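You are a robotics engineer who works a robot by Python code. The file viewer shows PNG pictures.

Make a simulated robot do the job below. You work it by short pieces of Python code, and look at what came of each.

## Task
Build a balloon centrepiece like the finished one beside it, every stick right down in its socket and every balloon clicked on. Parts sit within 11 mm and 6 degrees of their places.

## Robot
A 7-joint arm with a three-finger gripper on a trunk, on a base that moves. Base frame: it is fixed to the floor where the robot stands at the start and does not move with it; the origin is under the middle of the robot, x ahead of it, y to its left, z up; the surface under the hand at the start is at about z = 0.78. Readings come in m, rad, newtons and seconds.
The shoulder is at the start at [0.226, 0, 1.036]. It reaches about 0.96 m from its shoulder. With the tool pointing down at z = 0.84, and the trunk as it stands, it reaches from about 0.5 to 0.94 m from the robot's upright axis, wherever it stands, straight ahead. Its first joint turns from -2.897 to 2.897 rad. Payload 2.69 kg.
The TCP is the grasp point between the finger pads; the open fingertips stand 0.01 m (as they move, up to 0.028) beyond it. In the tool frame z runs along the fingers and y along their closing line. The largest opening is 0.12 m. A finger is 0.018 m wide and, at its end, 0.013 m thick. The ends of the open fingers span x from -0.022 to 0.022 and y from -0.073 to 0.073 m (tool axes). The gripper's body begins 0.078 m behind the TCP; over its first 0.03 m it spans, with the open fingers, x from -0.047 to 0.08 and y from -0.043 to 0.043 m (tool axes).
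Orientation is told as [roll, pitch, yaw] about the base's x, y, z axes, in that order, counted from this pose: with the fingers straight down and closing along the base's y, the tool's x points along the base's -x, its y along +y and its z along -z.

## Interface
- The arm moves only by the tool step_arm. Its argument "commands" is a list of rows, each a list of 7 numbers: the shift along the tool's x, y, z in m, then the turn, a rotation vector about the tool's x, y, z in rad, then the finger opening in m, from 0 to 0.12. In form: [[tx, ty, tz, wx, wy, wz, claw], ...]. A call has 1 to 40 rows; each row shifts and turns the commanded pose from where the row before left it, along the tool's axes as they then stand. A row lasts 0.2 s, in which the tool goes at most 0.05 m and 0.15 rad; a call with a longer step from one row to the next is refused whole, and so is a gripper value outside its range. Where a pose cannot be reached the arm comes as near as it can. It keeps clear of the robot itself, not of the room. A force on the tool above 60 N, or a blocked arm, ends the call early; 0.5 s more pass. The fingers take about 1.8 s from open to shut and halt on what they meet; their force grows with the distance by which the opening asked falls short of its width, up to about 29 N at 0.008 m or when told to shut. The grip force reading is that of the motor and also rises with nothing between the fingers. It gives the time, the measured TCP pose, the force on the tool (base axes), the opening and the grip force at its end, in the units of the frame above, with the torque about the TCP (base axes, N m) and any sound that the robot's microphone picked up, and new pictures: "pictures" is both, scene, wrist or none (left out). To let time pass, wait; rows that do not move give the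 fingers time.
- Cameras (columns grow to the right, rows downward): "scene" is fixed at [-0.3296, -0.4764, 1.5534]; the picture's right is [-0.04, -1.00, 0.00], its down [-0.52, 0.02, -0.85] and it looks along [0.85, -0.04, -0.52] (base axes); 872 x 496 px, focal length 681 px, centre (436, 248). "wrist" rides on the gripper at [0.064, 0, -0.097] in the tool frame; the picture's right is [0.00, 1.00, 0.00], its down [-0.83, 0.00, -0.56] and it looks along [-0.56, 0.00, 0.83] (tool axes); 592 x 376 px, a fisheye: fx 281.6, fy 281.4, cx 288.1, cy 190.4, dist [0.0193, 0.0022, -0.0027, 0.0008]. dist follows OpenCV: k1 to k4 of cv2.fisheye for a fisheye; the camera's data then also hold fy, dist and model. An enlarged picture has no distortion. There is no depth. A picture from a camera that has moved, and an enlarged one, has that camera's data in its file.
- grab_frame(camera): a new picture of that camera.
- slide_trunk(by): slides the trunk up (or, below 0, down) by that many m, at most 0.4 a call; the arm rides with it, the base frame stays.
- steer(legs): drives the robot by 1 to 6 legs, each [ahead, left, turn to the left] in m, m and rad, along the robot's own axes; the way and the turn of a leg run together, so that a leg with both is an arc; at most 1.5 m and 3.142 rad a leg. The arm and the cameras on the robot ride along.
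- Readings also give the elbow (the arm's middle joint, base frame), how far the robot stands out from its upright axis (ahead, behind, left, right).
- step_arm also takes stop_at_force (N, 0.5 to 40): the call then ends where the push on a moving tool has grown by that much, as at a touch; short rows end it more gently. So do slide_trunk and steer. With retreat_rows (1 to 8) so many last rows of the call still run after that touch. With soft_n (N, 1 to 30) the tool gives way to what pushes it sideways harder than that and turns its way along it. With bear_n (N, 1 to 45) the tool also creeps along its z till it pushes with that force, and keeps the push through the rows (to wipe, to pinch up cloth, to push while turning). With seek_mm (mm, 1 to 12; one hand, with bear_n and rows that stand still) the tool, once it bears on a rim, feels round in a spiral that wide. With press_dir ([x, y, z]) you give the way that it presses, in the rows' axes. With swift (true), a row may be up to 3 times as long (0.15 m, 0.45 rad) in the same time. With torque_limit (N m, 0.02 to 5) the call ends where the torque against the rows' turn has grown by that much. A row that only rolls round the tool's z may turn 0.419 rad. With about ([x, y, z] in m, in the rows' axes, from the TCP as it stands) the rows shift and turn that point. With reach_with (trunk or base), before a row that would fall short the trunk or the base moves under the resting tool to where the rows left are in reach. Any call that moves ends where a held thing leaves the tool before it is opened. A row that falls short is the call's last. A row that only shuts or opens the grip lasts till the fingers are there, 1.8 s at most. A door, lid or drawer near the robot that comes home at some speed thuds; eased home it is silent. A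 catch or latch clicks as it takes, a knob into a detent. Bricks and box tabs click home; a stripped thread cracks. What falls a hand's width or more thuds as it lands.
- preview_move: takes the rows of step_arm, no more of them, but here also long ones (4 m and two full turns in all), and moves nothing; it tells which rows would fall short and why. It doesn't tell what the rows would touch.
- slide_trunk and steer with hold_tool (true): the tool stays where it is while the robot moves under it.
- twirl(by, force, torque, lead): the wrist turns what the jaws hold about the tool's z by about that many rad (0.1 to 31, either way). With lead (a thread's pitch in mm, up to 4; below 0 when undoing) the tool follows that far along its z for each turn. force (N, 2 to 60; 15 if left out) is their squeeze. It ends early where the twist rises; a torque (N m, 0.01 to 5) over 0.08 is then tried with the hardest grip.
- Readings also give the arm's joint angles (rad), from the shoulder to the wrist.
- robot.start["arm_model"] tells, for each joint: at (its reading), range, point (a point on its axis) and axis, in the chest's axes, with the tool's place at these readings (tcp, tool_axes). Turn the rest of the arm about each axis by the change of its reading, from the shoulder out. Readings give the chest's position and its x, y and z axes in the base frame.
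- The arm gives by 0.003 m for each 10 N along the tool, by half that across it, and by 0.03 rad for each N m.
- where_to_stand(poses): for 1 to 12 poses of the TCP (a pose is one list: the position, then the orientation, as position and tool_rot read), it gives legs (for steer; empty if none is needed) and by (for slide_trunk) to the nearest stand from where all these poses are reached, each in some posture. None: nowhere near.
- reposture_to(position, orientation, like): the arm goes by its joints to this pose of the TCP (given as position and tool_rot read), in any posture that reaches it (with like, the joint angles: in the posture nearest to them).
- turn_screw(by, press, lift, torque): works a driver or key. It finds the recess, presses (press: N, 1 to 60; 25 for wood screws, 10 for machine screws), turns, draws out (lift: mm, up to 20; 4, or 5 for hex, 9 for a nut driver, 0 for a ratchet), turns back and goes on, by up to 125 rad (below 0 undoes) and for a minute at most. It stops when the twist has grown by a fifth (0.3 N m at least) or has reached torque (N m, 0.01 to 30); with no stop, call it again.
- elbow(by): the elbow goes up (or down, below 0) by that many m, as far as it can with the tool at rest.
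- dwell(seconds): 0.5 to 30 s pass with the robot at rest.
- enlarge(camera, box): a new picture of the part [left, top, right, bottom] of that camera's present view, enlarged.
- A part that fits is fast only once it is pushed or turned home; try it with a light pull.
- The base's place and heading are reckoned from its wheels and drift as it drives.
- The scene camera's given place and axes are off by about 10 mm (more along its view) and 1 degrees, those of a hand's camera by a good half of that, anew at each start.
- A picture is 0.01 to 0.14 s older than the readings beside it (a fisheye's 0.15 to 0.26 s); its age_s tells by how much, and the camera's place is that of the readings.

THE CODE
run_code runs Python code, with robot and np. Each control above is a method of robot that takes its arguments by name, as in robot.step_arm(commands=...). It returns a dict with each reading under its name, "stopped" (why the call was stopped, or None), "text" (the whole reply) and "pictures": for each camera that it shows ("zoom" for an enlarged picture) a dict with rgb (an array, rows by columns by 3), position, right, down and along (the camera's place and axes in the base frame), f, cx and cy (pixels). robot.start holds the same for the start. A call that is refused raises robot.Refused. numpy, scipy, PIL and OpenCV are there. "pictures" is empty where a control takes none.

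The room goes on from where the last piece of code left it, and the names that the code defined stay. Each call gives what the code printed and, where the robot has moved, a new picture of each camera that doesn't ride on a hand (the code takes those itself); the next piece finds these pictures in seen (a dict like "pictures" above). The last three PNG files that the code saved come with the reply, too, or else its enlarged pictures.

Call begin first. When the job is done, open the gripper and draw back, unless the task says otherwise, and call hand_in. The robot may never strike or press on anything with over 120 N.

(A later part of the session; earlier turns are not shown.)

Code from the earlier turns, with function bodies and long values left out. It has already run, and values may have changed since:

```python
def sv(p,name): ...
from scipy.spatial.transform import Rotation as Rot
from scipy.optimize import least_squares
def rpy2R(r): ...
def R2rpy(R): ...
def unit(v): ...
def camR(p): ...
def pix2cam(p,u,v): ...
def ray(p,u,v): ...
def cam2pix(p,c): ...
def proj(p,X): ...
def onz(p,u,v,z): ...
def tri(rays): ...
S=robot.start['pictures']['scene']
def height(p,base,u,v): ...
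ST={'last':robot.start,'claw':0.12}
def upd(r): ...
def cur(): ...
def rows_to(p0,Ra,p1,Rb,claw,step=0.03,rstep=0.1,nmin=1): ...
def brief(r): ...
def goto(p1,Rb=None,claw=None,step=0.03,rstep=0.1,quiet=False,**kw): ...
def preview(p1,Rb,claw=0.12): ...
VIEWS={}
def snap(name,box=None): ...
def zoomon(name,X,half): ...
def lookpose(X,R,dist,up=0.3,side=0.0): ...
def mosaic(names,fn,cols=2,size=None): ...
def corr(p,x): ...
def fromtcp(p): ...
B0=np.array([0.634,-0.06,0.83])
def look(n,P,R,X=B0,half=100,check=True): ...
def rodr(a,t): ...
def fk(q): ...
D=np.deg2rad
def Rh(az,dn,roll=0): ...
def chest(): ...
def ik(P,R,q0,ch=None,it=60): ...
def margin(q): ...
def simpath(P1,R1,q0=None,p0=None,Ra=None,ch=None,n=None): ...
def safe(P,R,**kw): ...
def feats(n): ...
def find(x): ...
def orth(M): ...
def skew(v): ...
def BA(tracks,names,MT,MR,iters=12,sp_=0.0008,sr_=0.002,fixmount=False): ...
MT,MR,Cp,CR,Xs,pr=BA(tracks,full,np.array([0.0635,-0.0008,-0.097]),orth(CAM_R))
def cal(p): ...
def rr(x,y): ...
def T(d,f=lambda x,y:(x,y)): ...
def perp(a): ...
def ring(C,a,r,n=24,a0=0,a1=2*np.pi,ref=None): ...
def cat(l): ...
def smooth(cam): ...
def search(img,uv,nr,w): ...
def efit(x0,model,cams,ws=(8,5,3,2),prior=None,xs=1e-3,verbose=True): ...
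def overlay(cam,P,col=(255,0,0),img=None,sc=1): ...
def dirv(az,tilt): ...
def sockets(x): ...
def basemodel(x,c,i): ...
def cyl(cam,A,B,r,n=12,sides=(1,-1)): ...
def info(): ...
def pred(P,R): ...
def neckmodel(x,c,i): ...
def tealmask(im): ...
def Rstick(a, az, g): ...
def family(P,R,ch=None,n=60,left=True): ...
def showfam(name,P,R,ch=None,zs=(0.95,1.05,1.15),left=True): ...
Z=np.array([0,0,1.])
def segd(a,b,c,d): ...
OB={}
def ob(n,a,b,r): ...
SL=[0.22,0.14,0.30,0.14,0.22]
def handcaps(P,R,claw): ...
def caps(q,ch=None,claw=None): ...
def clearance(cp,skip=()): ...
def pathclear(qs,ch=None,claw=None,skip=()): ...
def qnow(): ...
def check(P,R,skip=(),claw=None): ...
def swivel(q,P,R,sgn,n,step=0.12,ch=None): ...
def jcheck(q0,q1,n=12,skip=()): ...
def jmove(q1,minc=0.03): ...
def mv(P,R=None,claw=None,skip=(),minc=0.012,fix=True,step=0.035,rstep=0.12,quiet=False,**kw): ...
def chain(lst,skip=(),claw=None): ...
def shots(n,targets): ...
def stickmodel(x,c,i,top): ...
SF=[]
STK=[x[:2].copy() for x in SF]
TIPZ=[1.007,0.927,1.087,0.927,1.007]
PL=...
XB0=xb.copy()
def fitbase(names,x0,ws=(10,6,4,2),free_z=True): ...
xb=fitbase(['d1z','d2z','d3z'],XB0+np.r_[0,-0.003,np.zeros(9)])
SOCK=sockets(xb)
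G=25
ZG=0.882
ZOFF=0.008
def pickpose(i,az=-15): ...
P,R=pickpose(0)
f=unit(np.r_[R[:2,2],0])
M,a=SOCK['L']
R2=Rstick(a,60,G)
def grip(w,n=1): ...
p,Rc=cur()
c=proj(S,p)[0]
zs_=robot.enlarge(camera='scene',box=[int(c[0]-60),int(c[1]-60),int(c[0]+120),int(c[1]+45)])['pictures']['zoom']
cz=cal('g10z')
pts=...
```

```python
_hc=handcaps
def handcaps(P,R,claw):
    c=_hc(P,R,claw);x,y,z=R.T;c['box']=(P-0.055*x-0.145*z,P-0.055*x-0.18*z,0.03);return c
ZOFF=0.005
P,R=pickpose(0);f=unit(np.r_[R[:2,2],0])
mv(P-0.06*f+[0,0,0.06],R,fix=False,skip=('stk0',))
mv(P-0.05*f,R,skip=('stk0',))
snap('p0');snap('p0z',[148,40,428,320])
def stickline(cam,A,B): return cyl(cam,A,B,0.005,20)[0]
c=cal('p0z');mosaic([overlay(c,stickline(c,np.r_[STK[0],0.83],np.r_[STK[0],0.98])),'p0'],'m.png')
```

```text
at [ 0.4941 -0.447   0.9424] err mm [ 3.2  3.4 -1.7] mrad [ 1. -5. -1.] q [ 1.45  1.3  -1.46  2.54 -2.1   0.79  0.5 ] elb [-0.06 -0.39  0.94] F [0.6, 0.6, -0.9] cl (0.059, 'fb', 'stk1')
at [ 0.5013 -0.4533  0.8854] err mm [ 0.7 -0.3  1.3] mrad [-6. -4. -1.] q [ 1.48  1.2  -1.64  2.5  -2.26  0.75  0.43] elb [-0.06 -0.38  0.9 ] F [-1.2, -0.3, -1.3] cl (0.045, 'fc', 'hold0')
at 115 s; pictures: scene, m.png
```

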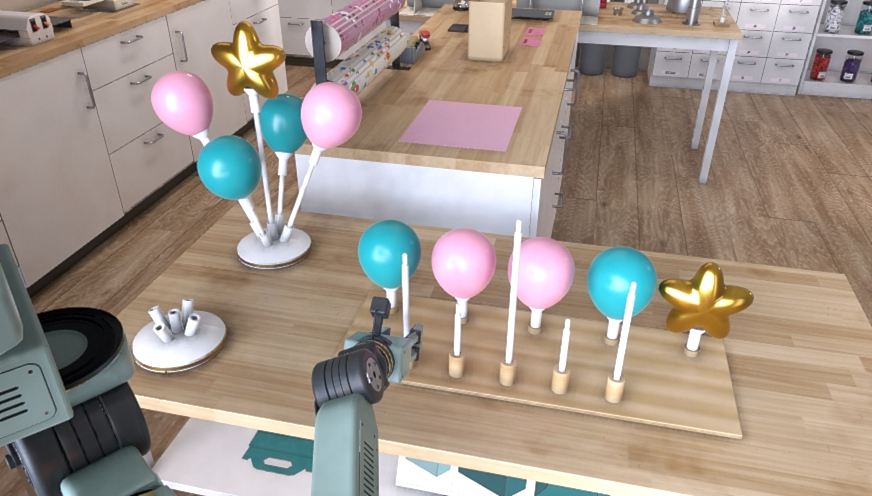

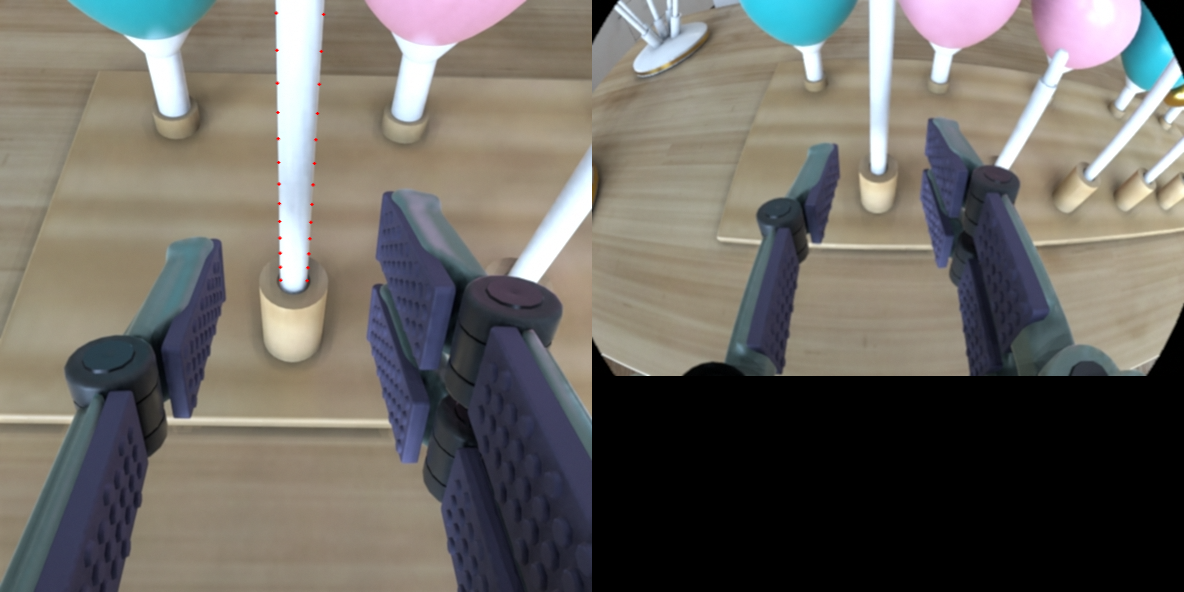

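```python
mv(P,R,skip=('stk0',),step=0.015)
snap('p0az',[148,40,428,320])
grip(0.016);grip(0.001);r=upd(robot.dwell(seconds=0.6));brief(r);print(r['wrist_torque'])
snap('p0bz',[148,40,428,320])
mosaic([overlay(cal(n),stickline(cal(n),np.r_[STK[0],0.83],np.r_[STK[0],0.98])) for n in ['p0az','p0bz']],'m.png')
```

```text
at [ 0.5474 -0.467   0.8853] err mm [-1.5 -1.1  1.2] mrad [ 4.  6. -2.] q [ 1.3   1.18 -1.59  2.4  -2.32  0.8   0.49] elb [-0.01 -0.41  0.9 ] F [0.6, 0.7, -0.3] cl (0.031, 'fc', 'hold0')
opening 0.016 grip 0.2 F [-0.1, -0.5, -0.9] None
opening 0.0092 grip 28.9 F [0.6, 1.2, -0.1] None
t 120.1 pos [ 0.5477 -0.4667  0.8854] rpy [0.002 1.129 2.882] F [0.7, 0.3, 0.2] open 0.0092 grip 29.1 stopped None
[0.03, -0.02, -0.02]
at 120 s; pictures: scene, m.png
```

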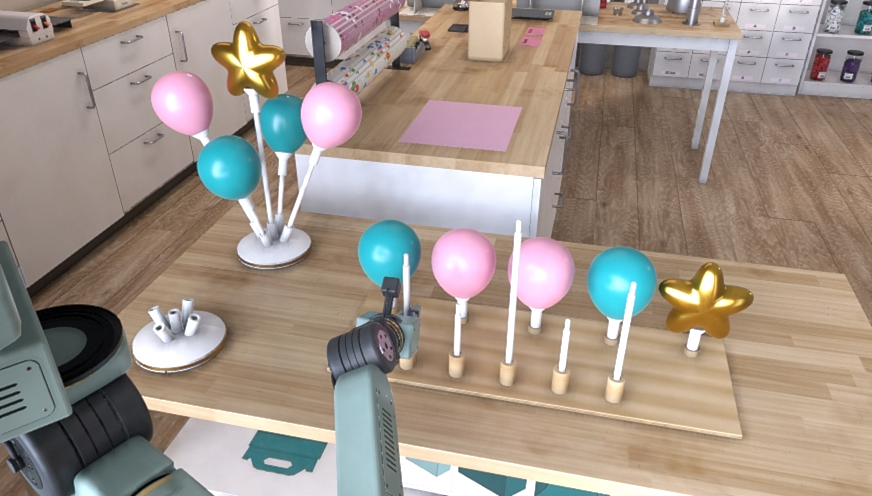

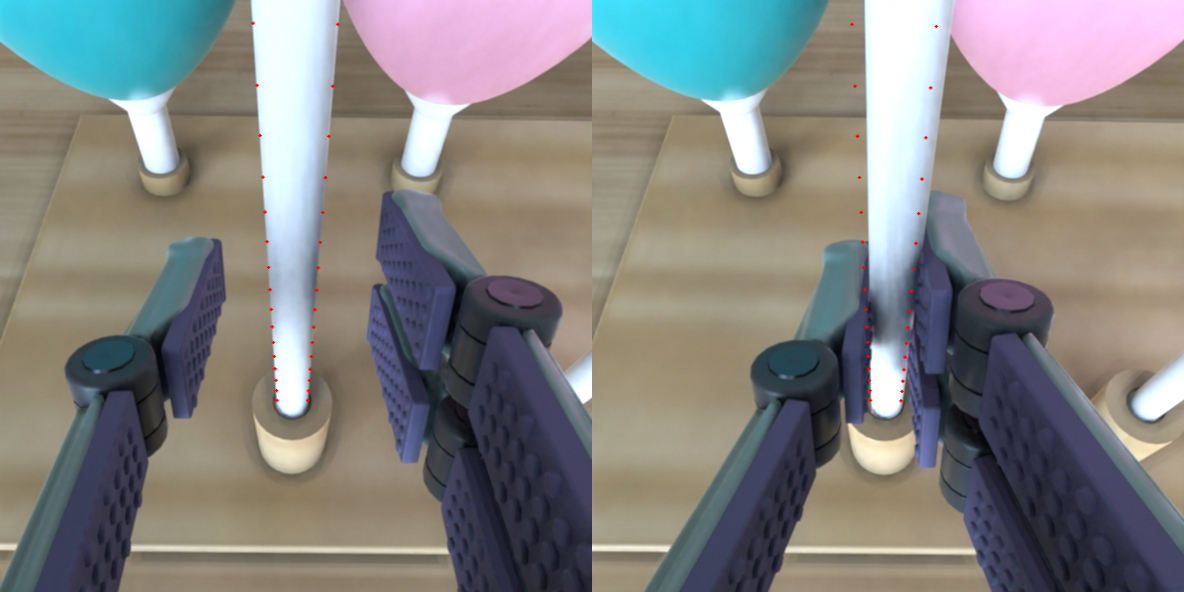

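```python
def rel(d,step=0.01,rot=None,**kw):
    p,Rc=cur();r=upd(robot.step_arm(commands=rows_to(p,Rc,p+np.array(d,float),Rc if rot is None else Rot.from_rotvec(rot).as_matrix()@Rc,ST['claw'],step,0.05),**kw));return r
def settle(): return upd(robot.dwell(seconds=0.5))
PG,RG=cur()
r=rel([0,0,0.05],stop_at_force=8);brief(r)
if not r['stopped']:
    rel([0,0,0.03]);OB.pop('stk0');mv([0.57,-0.33,1.0],Rh(20,25))
    snap('h0z',[148,40,428,320]);snap('h0')
    p,Rc=cur();c=proj(S,p)[0];zs_=robot.enlarge(camera='scene',box=[int(c[0]-110),int(c[1]-80),int(c[0]+110),int(c[1]+70)])['pictures']['zoom'];sv(zs_,'z1.png')
    A_=RG.T@(np.r_[STK[0],0.7935]-PG);a_=RG.T@Z;print(A_,a_)
    mosaic([overlay(cal('h0z'),stickline(cal('h0z'),p+Rc@A_,p+Rc@(A_+0.19*a_))),'h0'],'m.png')
```

```text
t 122.5 pos [ 0.5469 -0.4664  0.9364] rpy [0.009 1.13  2.885] F [0.6, -1.1, -0.4] open 0.0092 grip 29.2 stopped None
at [ 0.5694 -0.3288  1.0007] err mm [-0.6  1.2  0.7] mrad [-3.  0.  3.] q [ 1.1   1.36 -1.27  2.37 -1.42  0.8  -0.1 ] elb [ 0.03 -0.46  0.97] F [0.2, 0.2, -0.2] cl (0.105, 'fc', 'bal0')
[-0.0807 -0.0011  0.0442] [ 0.904   0.0009 -0.4276]
at 127 s; pictures: scene, z1.png, m.png
```

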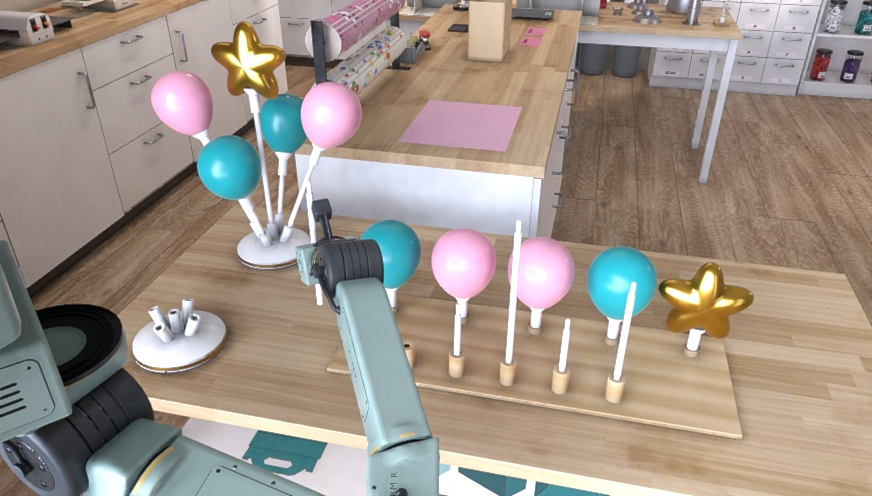

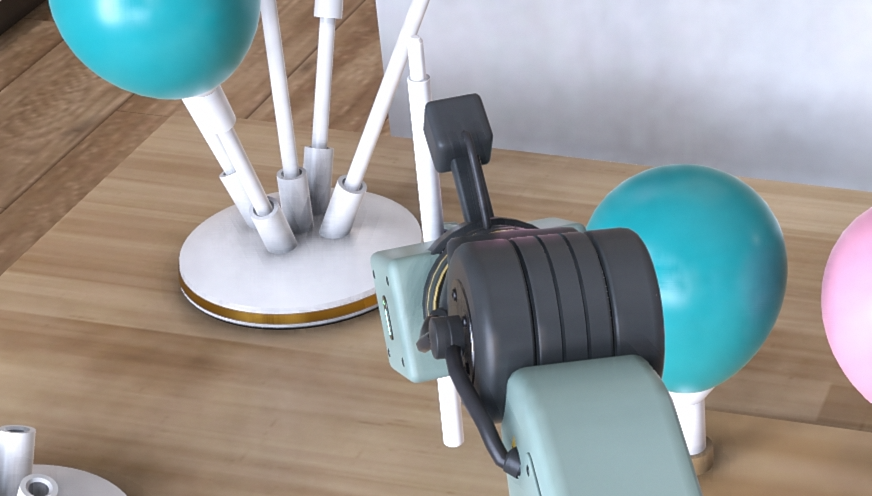

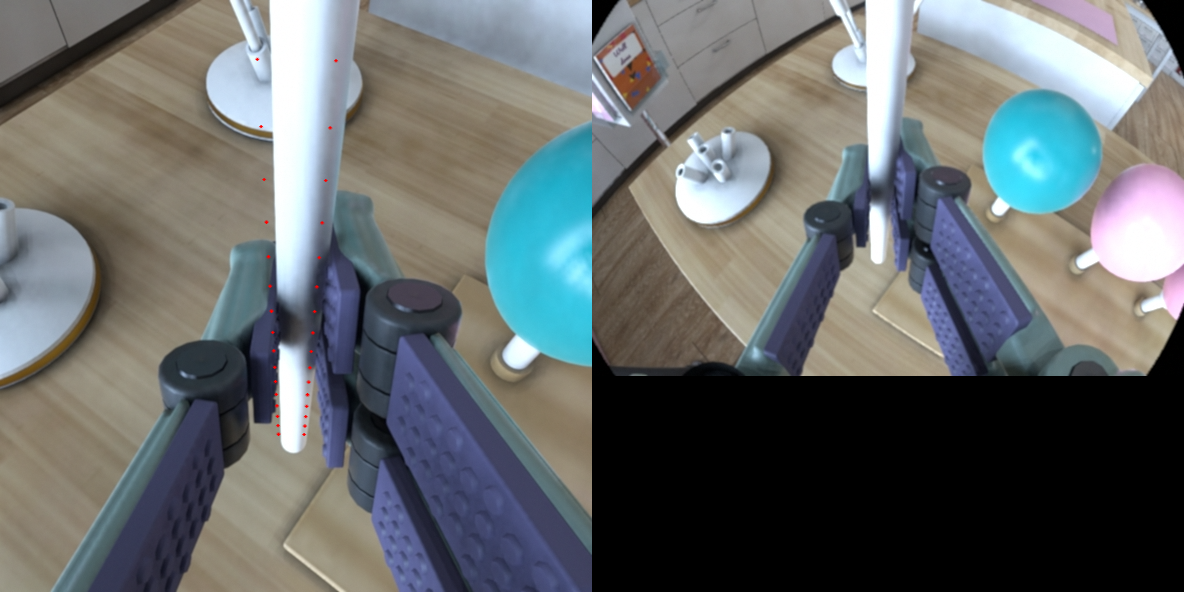

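```python
SC=np.zeros(6)
def ssnap(name,box=None,X=None,half=60):
    if X is not None:
        c=proj(corr(S,SC),X)[0];w=half*872/496;l=np.clip(c[0]-w,0,872-2*w);t=np.clip(c[1]-half,0,496-2*half);box=[l,t,l+2*w,t+2*half]
    p=robot.enlarge(camera='scene',box=[int(round(b)) for b in box])['pictures']['zoom'] if box is not None else robot.grab_frame(camera='scene')['pictures']['scene']
    p=dict(p);p['tcp'],p['R']=cur();VIEWS[name]=p;return p
def scal(n): return corr(VIEWS[n] if isinstance(n,str) else n,SC)
ssnap('S_base',[110,285,260,375]);ssnap('S_st1',[430,290,610,400]);ssnap('S_st2',[480,210,700,410])
pts=[('S_base',SOCK[k][0]) for k in 'CNFLR']
ims=[overlay(VIEWS['S_base'],basemodel(xb,VIEWS['S_base'],0)[0])]
for n in ['S_st1','S_st2']: ims.append(overlay(VIEWS[n],np.vstack([stickmodel(np.r_[SF[i][:3],0,0,0.013,0,0],VIEWS[n],0,SL[i]-0.07)[0] for i in range(1,5)])))
mosaic(ims,'m.png',cols=2)
```

```text
at 127 s; pictures: m.png
```

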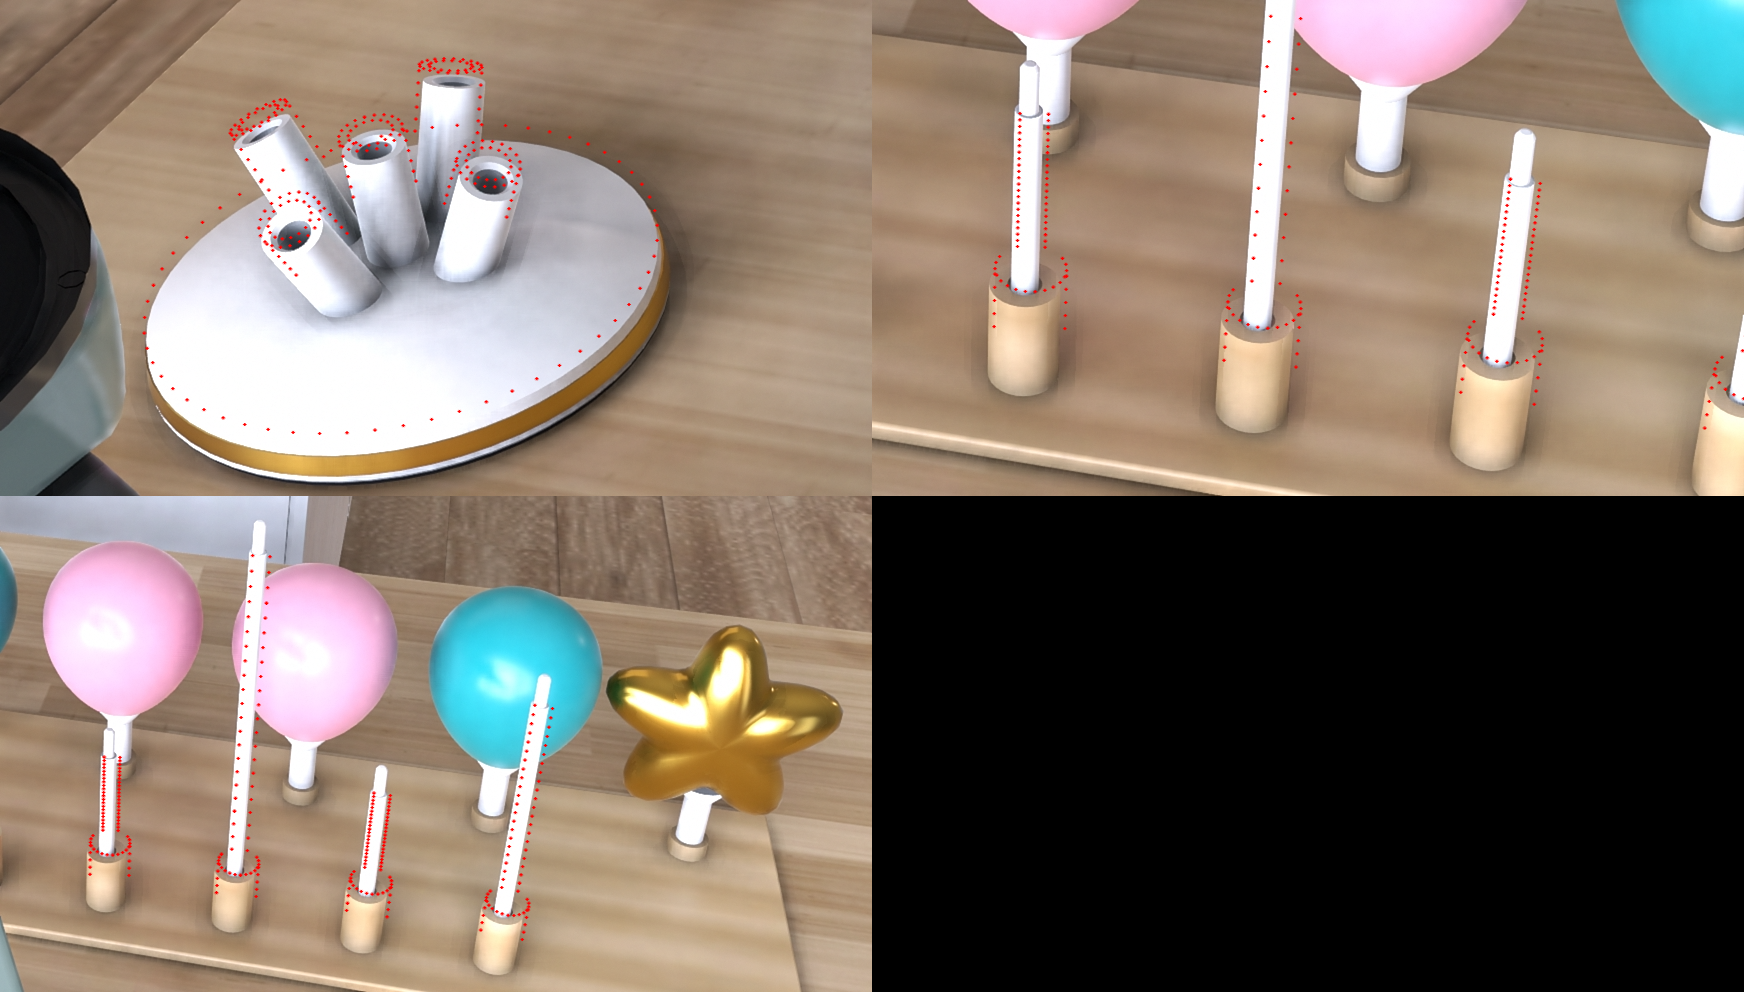

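```python
cp=[('S_base',SOCK[k][0],uv) for k,uv in dict(N=(293,235),L=(262,132),C=(373,149),F=(451,81),R=(490,180)).items()]
cp+=[('S_st1',SF[1][:3],(153,288)),('S_st1',SF[2][:3],(386,324)),('S_st1',SF[3][:3],(626,358)),('S_st1',np.r_[STK[1],0.927],(158,65)),('S_st1',np.r_[STK[3],0.927],(653,133)),('S_st2',np.r_[STK[2],1.087],(259,25)),('S_st2',np.r_[STK[4],1.007],(544,182)),('S_st2',SF[4][:3],(503,413))]
s=least_squares(lambda x:np.r_[np.concatenate([(proj(corr(VIEWS[n],x),X)[0]-uv)/VIEWS[n]['f']*2500 for n,X,uv in cp]),x[:3]/0.01,x[3:]/0.017],np.zeros(6),x_scale=1e-3)
SC=s.x;print(SC,np.round(s.fun,1))
ssnap('S_h0',X=cur()[0],half=75)
def inhand(A0,a0,L,wn,sn=None,free=(0.001,0.0008,0.012,0.006)):
    # A0 bottom centre, a0 axis (tool frame); x: dy, dperp, tilt y, tilt perp, axial
    n0=np.cross(a0,[0,1,0]);mid=A0+a0*(-A0@a0)
    def pose(x):
        a=unit(a0+x[2]*np.array([0,1,0])+x[3]*n0);m=mid+x[0]*np.array([0,1,0])+x[1]*n0;return m+a*(A0@a0+x[4]),a
    cs=[cal(n) for n in wn]
    for c in cs:
        c['position']=c['tcp']+c['R']@MT;c['right'],c['down'],c['along']=(c['R']@MR).T
    def md(x,c,i):
        A,a=pose(x);A=c['tcp']+c['R']@A;a=c['R']@a;v=c['position']-A;m=-A0@a0
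        return cat([cyl(c,A+0.004*a,A+(m-0.028)*a,0.005,10),cyl(c,A+(m+0.026)*a,A+min(L-0.021,m+0.075)*a,0.005,12),ring(A+0.001*a,a,0.005,8,-1.0,1.0,v)])
    x=efit(np.zeros(5),md,cs,ws=(16,10,6,3,2),prior=lambda x:np.array([x[1]/free[1],x[3]/free[3],x[4]/0.005]))
    print('  inhand',np.round(x*1000,1));return pose(x)+(overlay(cs[0],md(x,cs[0],0)[0]),)
HA,Ha,im=inhand(A_,a_,0.2135,['h0z']);print(HA,Ha)
c=scal('S_h0');p,Rc=cur()
mosaic([im,overlay(c,np.vstack([stickline(c,p+Rc@HA,p+Rc@(HA+0.1955*Ha)),p+Rc@(HA+0.2135*Ha)]))],'m.png')
```

```text
[ 0.0071  0.0105 -0.0053  0.0153 -0.0051 -0.0038] [-1.2 -0.8 -0.1  0.9 -0.1 -0.2  1.7  1.6 -0.2 -0.1 -0.4 -2.4 -0.5 -2.2 -0.4 -1.5 -0.7  0.4  0.1 -0.1  0.6  1.6  1.1 -1.  -0.   3.7  0.7  1.1 -0.5
  0.9 -0.3 -0.2]
  fit median px 0.12
  inhand [ 1.1 -1.9  6.2  1.5 -1.9]
[-0.0833 -0.0005  0.0432] [ 0.9046  0.007  -0.4262]
at 127 s; pictures: m.png
```

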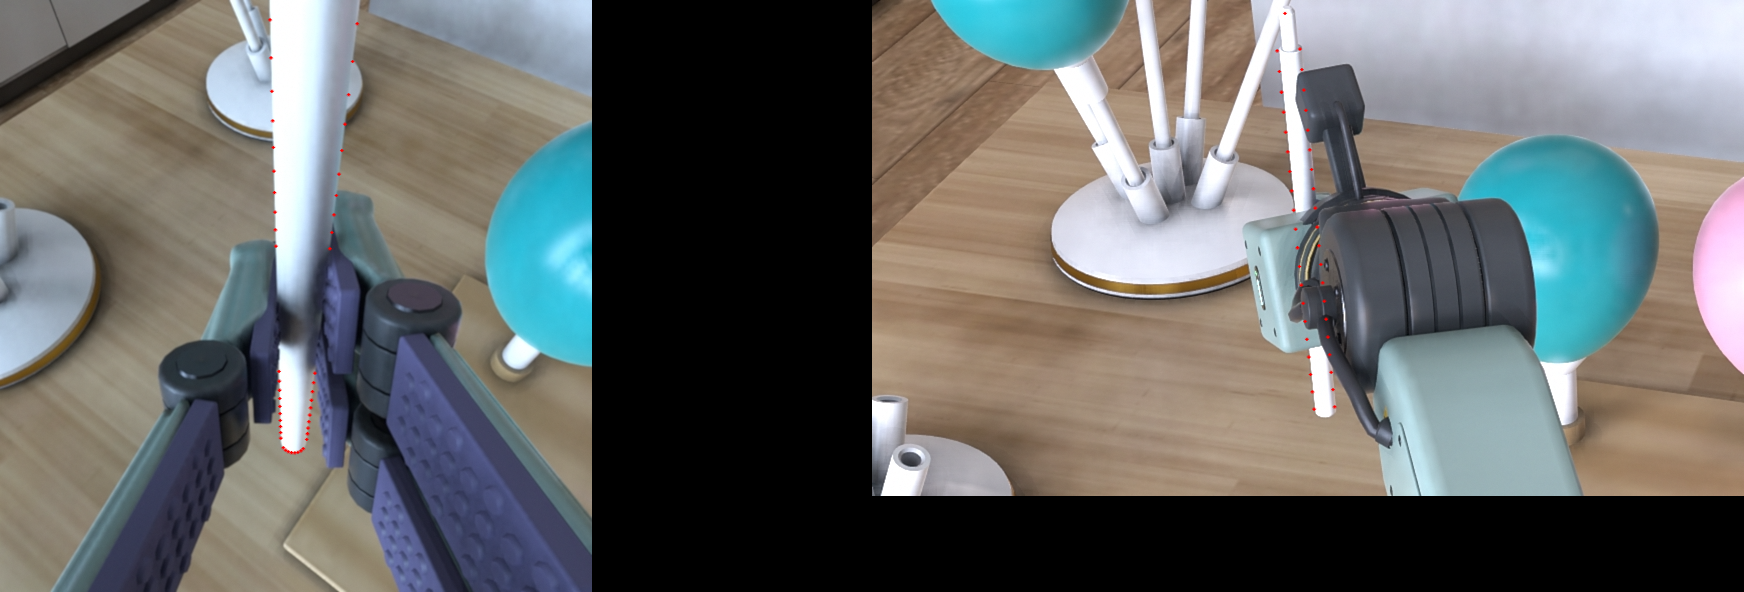

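```python
HA,Ha,im=inhand(A_,a_,0.2135,['h0z'],free=(0.001,0.00025,0.012,0.002));print(HA,Ha)
def holdpose(X,a,az,HA,Ha):
    # tool pose putting held point HA at X and held axis Ha along a
    Rn=Rstick(a,az,G);an=Rn.T@a;v=np.cross(Ha,an);Rr=Rn@Rot.from_rotvec(v/max(np.linalg.norm(v),1e-12)*np.arcsin(np.linalg.norm(v))).as_matrix()
    return X-Rr@HA,Rr
K='L';AZ=60;M,a=SOCK[K]
P1,R1=holdpose(M+0.05*a,a,AZ,HA,Ha);P2,_=holdpose(M+0.010*a,a,AZ,HA,Ha)
chain([([0.61,-0.15,1.02],Rh(45,35)),(P1,R1),(P2,R1)])
mv([0.61,-0.15,1.02],Rh(45,35),fix=False);mv(P1,R1,fix=False);mv(P2,R1,step=0.015)
def hoverview(n,K):
    M,a=SOCK[K];zoomon(n,M+0.0*a,50);ssnap(n+'S',X=M+0.02*a,half=42);p,Rc=cur();ims=[]
    for c in (cal(n),scal(n+'S')):
        A=p+Rc@HA;h=Rc@Ha;im=overlay(c,np.vstack([ring(M,a,0.0095,24)[0],ring(M,a,0.0067,16)[0]]),(0,160,0))
        ims.append(overlay(c,np.vstack([cyl(c,A,A+0.05*h,0.005,8)[0],ring(A,h,0.005,10)[0]]),img=im))
    mosaic(ims,'m.png')
hoverview('v0',K)
```

```text
fit median px 0.10
  inhand [ 1.1 -1.9  6.2  0.2 -2.3]
[-0.0837 -0.0006  0.0435] [ 0.904   0.0071 -0.4274]
[ 0.61 -0.15  1.02] True [ 0.63  1.57 -1.2   2.32 -1.27  0.88 -0.05] q1max 1.06 elb [ 0.2  -0.5   1.05] (0.115, 'fc', 'bal0')
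[0.666 0.029 0.979] True [ 0.03  1.82 -1.38  2.11 -1.41  0.89  0.1 ] q1max 0.58 elb [ 0.39 -0.41  1.13] (0.107, 'fc', 'sockL')
[0.661 0.014 0.943] True [ 0.08  1.78 -1.45  2.16 -1.48  0.85  0.09] q1max 0.08 elb [ 0.38 -0.42  1.12] (0.071, 'fc', 'sockL')
at [ 0.6097 -0.1516  1.0187] err mm [-0.3 -1.6 -1.3] mrad [1. 4. 1.] q [ 0.64  1.57 -1.2   2.32 -1.27  0.88 -0.05] elb [ 0.2  -0.49  1.05] F [-0.5, 0.9, -0.2] cl (0.135, 'fb', 'mbalN')
at [0.6659 0.03   0.9805] err mm [-0.2  0.9  1.2] mrad [-3. -4. -6.] q [ 0.03  1.83 -1.38  2.11 -1.42  0.89  0.11] elb [ 0.39 -0.41  1.14] F [-0.7, 0.4, 0.0] cl (0.112, 'fc', 'sockL')
at [0.6601 0.0149 0.9439] err mm [-0.6  1.2  1.1] mrad [-1. -4. -5.] q [ 0.08  1.79 -1.45  2.16 -1.49  0.84  0.11] elb [ 0.38 -0.42  1.12] F [0.4, 0.9, 0.5] cl (0.073, 'fc', 'sockL')
at 133 s; pictures: scene, m.png
```

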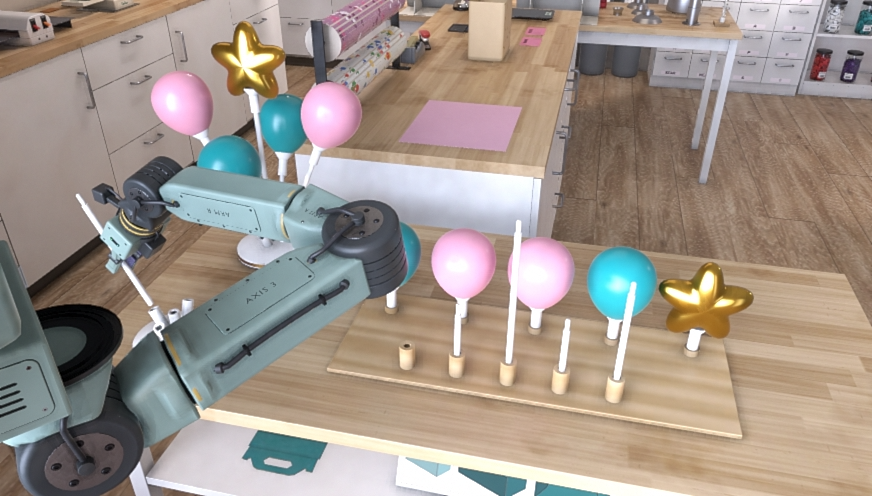

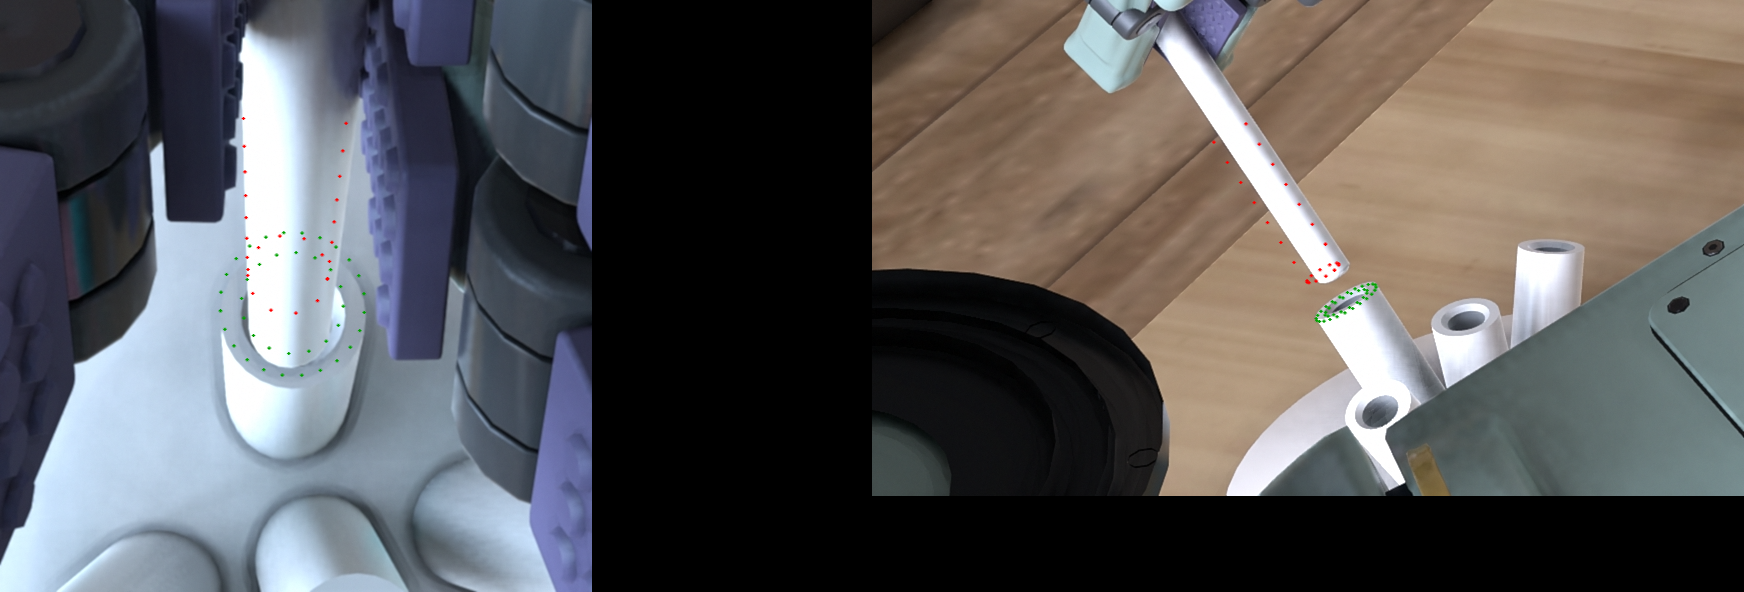

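```python
snap('h1z',[148,40,428,320])
a_im=VIEWS['h0z']['rgb'];b_im=VIEWS['h1z']['rgb']
mosaic([a_im,b_im,(a_im//2+b_im//2)],'m.png',cols=3)
print(ST['last']['opening'],ST['last']['grip_force'])
```

```text
0.0089 29.3
at 133 s; pictures: m.png
```

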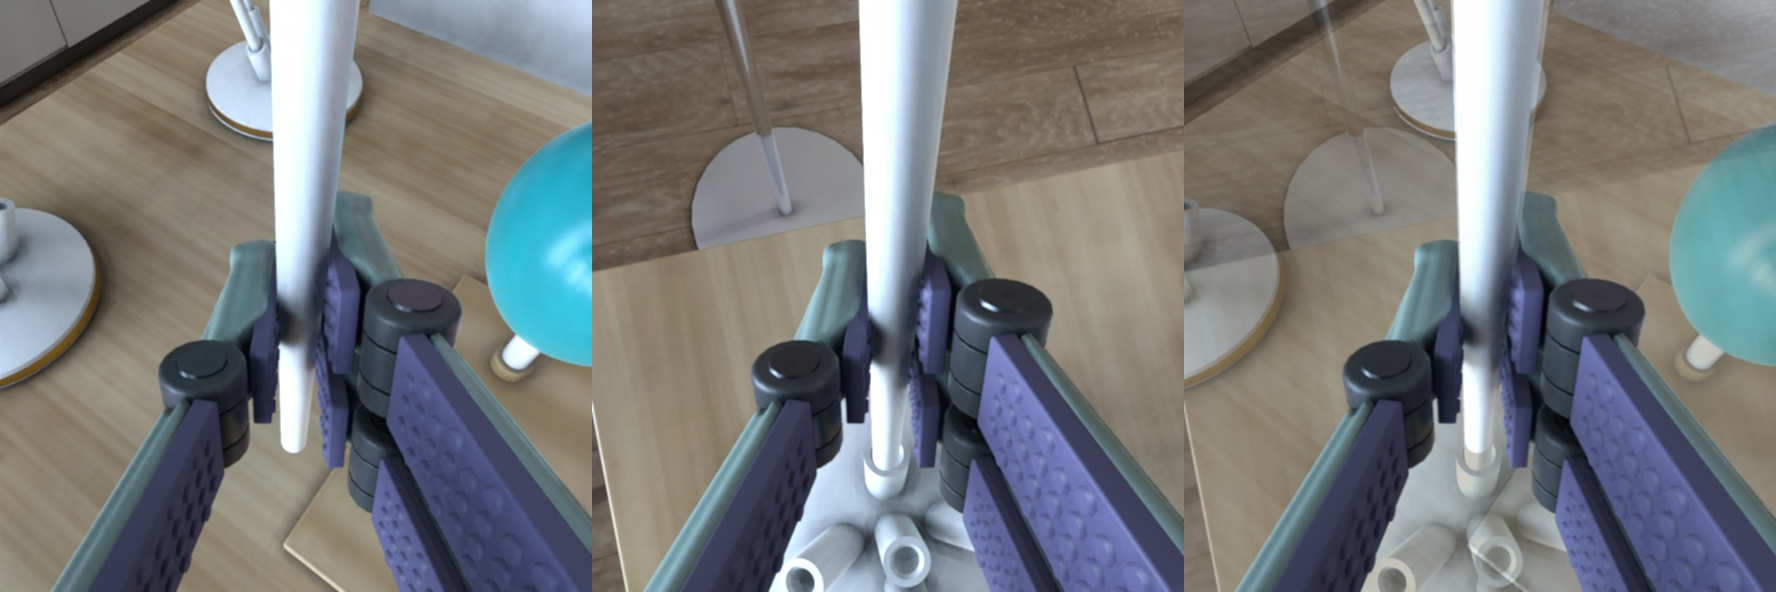

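```python
def inhand(A0,a0,L,wn,x0=None,sig=(0.01,0.03,0.0003),ws=(16,10,6,3,2)):
    n0=np.cross(a0,[0,1,0]);mid=A0+a0*(-A0@a0)
    def pose(x):
        a=unit(a0+x[2]*np.array([0,1,0])+x[3]*n0);m=mid+x[0]*np.array([0,1,0])+x[1]*n0;return m+a*(A0@a0+x[4]),a
    cs=[cal(n) for n in wn]
    for c in cs:
        c['position']=c['tcp']+c['R']@MT;c['right'],c['down'],c['along']=(c['R']@MR).T
    def md(x,c,i):
        A,a=pose(x);A=c['tcp']+c['R']@A;a=c['R']@a;v=c['position']-A;m=-A0@a0
        return cat([cyl(c,A+0.004*a,A+(m-0.028)*a,0.005,10),cyl(c,A+(m+0.026)*a,A+min(L-0.021,m+0.07)*a,0.005,14),ring(A+0.001*a,a,0.005,10,-1.0,1.0,v)])
    x=efit(np.zeros(5) if x0 is None else x0,md,cs,ws=ws,prior=lambda x:np.array([x[1]/sig[0],x[3]/sig[1],x[4]/sig[2]]),verbose=False)
    print('  inhand dy,dperp,ty,tperp,ax',np.round(x*1000,1));return pose(x)+(overlay(cs[0],md(x,cs[0],0)[0]),x)
A_0=A_-0.0023*a_
ims=[]
for n,x0 in (('p0bz',None),('h0z',None),('h1z',[0.001,-0.007,0.006,0,0])):
    HA,Ha,im,xh=inhand(A_0,a_,0.2158,[n],x0);ims.append(im)
upd(robot.dwell(seconds=1.0));snap('h2z',[148,40,428,320]);HA,Ha,im,xh=inhand(A_0,a_,0.2158,['h2z'],xh);ims.append(im);brief(ST['last'])
mosaic(ims,'m.png',cols=2)
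```

```text
inhand dy,dperp,ty,tperp,ax [  1.2  -0.2  11.  -28.5   0. ]
  inhand dy,dperp,ty,tperp,ax [ 1.1 -2.   6.2 -0.5  0. ]
  inhand dy,dperp,ty,tperp,ax [ 1.1 -7.6  5.8 10.5  0. ]
  inhand dy,dperp,ty,tperp,ax [ 1.1 -7.7  5.8 10.1  0. ]
t 133.8 pos [0.6601 0.0149 0.9438] rpy [ 0.126  0.716 -2.013] F [-0.3, 0.5, 1.1] open 0.0089 grip 28.7 stopped None
at 134 s; pictures: scene, m.png
```

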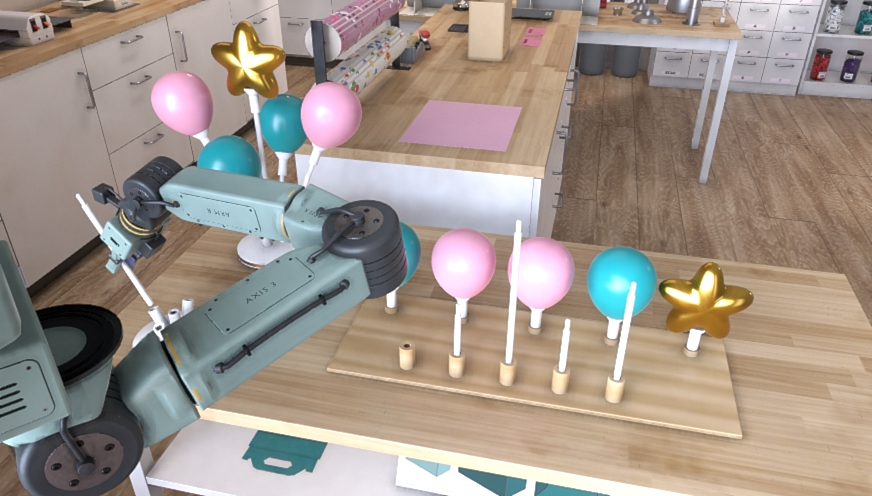

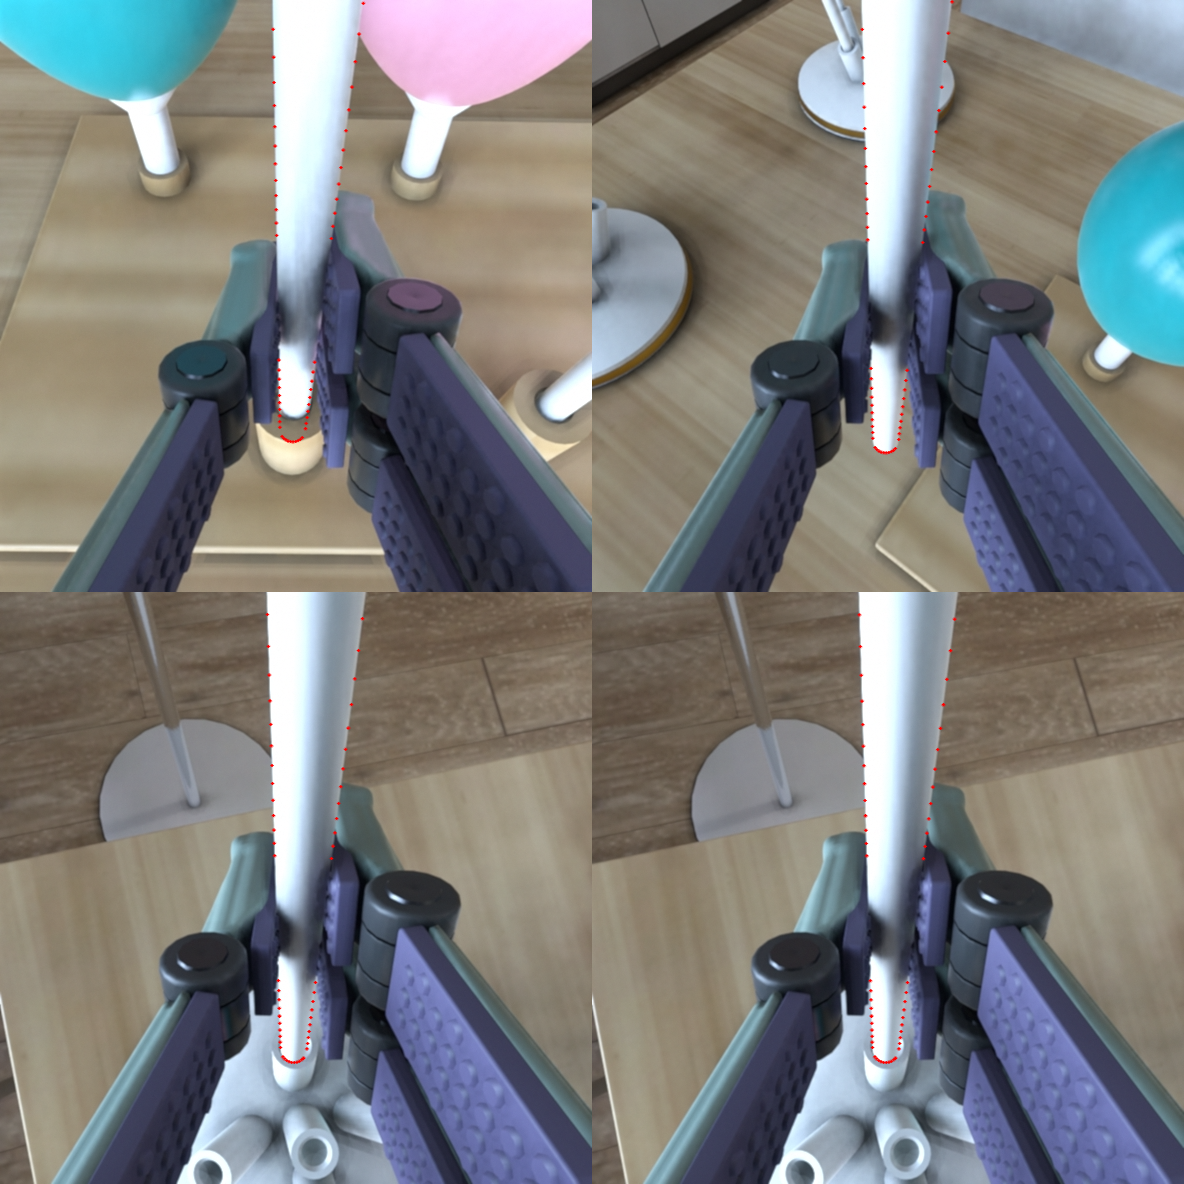

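```python
def tcam(n):
    c=dict(VIEWS[n]);c['position']=c['tcp']+c['R']@MT;c['right'],c['down'],c['along']=(c['R']@MR).T;return c
def sockshift(n,K):
    c=tcam(n);M,a=SOCK[K]
    def md(x,c,i):
        m=M+np.r_[x,0];v=c['position']-m
        return cat([ring(m,a,0.0095,24,-1.9,1.9,v),cyl(c,m-0.002*a,m-0.025*a,0.0095,8)])
    x=efit([0,0],md,[c],ws=(16,10,6,3),verbose=False);return np.r_[x,0],overlay(c,md(x,c,0)[0],(0,160,0))
def align(n,K,L,h=0.008,do=True):
    global HA,Ha,xh
    M,a=SOCK[K];snap(n+'h',[148,40,428,320]);HA,Ha,im0,xh=inhand(A_0,a_,L,[n+'h'],xh,ws=(10,6,3,2))
    zoomon(n,M,50);ds,im=sockshift(n,K);p,Rc=cur();A=p+Rc@HA;e=A-(M+ds);lat=e-a*(e@a)
    print('  socket shift mm',np.round(ds*1000,1),'height %.1f'%(e@a*1000),'lateral',np.round(lat*1000,1),'axis err deg %.2f'%np.rad2deg(np.arccos(min(1,(Rc@Ha)@a))))
    c=tcam(n);im=overlay(c,np.vstack([cyl(c,A,A+0.05*Rc@Ha,0.005,8)[0],ring(A,Rc@Ha,0.005,10)[0]]),img=im)
    ssnap(n+'S',X=M+0.02*a,half=42);c=scal(n+'S')
    im2=overlay(c,np.vstack([cyl(c,A,A+0.05*Rc@Ha,0.005,8)[0],ring(A,Rc@Ha,0.005,10)[0]]),img=overlay(c,ring(M+ds,a,0.0095,24)[0],(0,160,0)))
    mosaic([im,im2],'m.png');return ds,lat,e@a
P2,R1=holdpose(M+0.008*a,a,AZ,HA,Ha);print(P2-cur()[0])
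mv(P2,R1,step=0.005,fix=False);settle()
ds,lat,hh=align('v1',K,0.2158)
```

```text
[ 0.0032  0.0025 -0.0052]
at [0.6636 0.0176 0.9397] err mm [0.3 0.2 1.1] mrad [5. 0. 7.] q [ 0.07  1.77 -1.46  2.15 -1.5   0.83  0.09] elb [ 0.38 -0.42  1.11] F [0.3, 0.2, -0.6] cl (0.07, 'fc', 'sockL')
  inhand dy,dperp,ty,tperp,ax [ 1.1 -7.7  5.6 10.1  0. ]
  socket shift mm [1.1 0.6 0. ] height 9.0 lateral [-0.7 -0.3  0.2] axis err deg 0.29
at 135 s; pictures: scene, m.png
```

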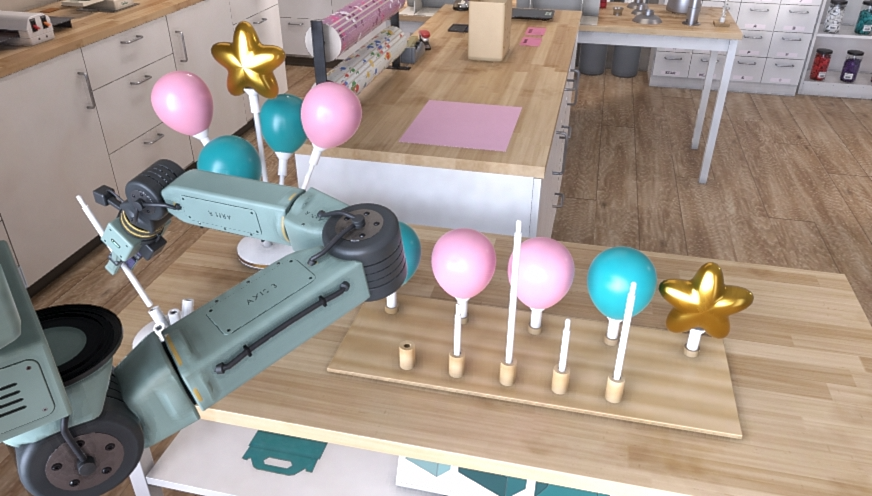

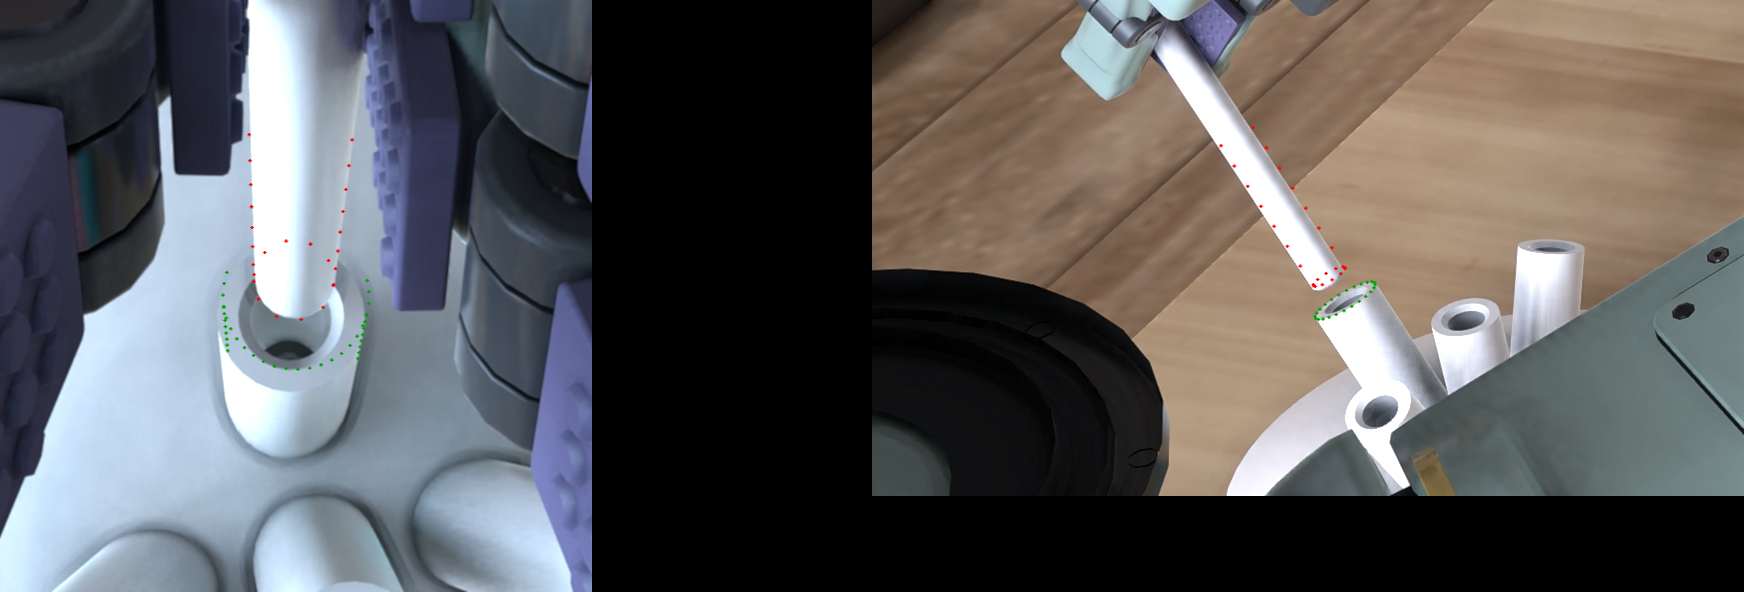

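```python
def gradimg(c):
    im=smooth(c);gx=np.gradient(im,axis=1);gy=np.gradient(im,axis=0);return gx,gy
def escore(c,g,P,Tn):
    uv=proj(c,P);t=proj(c,P+1e-4*Tn)-uv;t/=np.linalg.norm(t,axis=1)[:,None]+1e-12;h,w=g[0].shape[:2]
    ok=(uv[:,0]>1)&(uv[:,0]<w-2)&(uv[:,1]>1)&(uv[:,1]<h-2);i=np.round(uv[ok]).astype(int)
    v=np.linalg.norm(-g[0][i[:,1],i[:,0]]*t[ok,1:2]+g[1][i[:,1],i[:,0]]*t[ok,0:1],axis=1);return np.sqrt(np.minimum(v,8)).sum()
def sockshift(n,K,rng_=0.004):
    c=tcam(n)
    def md(x,c,i):
        l=[]
        for k,(M,a) in SOCK.items():
            m=M+np.r_[x,0];v=c['position']-m
            l+=[ring(m,a,0.0095,30 if k==K else 12,-2.2,2.2,v),ring(m,a,0.0067,24 if k==K else 8,-2.0,2.0,v),cyl(c,m-0.002*a,m-0.025*a,0.0095,8 if k==K else 4)]
        return cat(l)
    g=gradimg(c);P,Tn=md([0,0],c,0);gr=np.arange(-rng_,rng_+1e-9,0.00025)
    best=max((escore(c,g,P+[dx,dy,0],Tn),dx,dy) for dx in gr for dy in gr)
    x=efit(best[1:],md,[c],ws=(3,2),verbose=False);return np.r_[x,0],overlay(c,md(x,c,0)[0],(0,160,0))
ds,lat,hh=align('v1',K,0.2158)
```

```text
inhand dy,dperp,ty,tperp,ax [ 1.1 -7.7  6.  10.   0. ]
  socket shift mm [-0.7 -1.5  0. ] height 10.0 lateral [ 0.9  1.4 -0.7] axis err deg 0.29
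at 135 s; pictures: m.png
```

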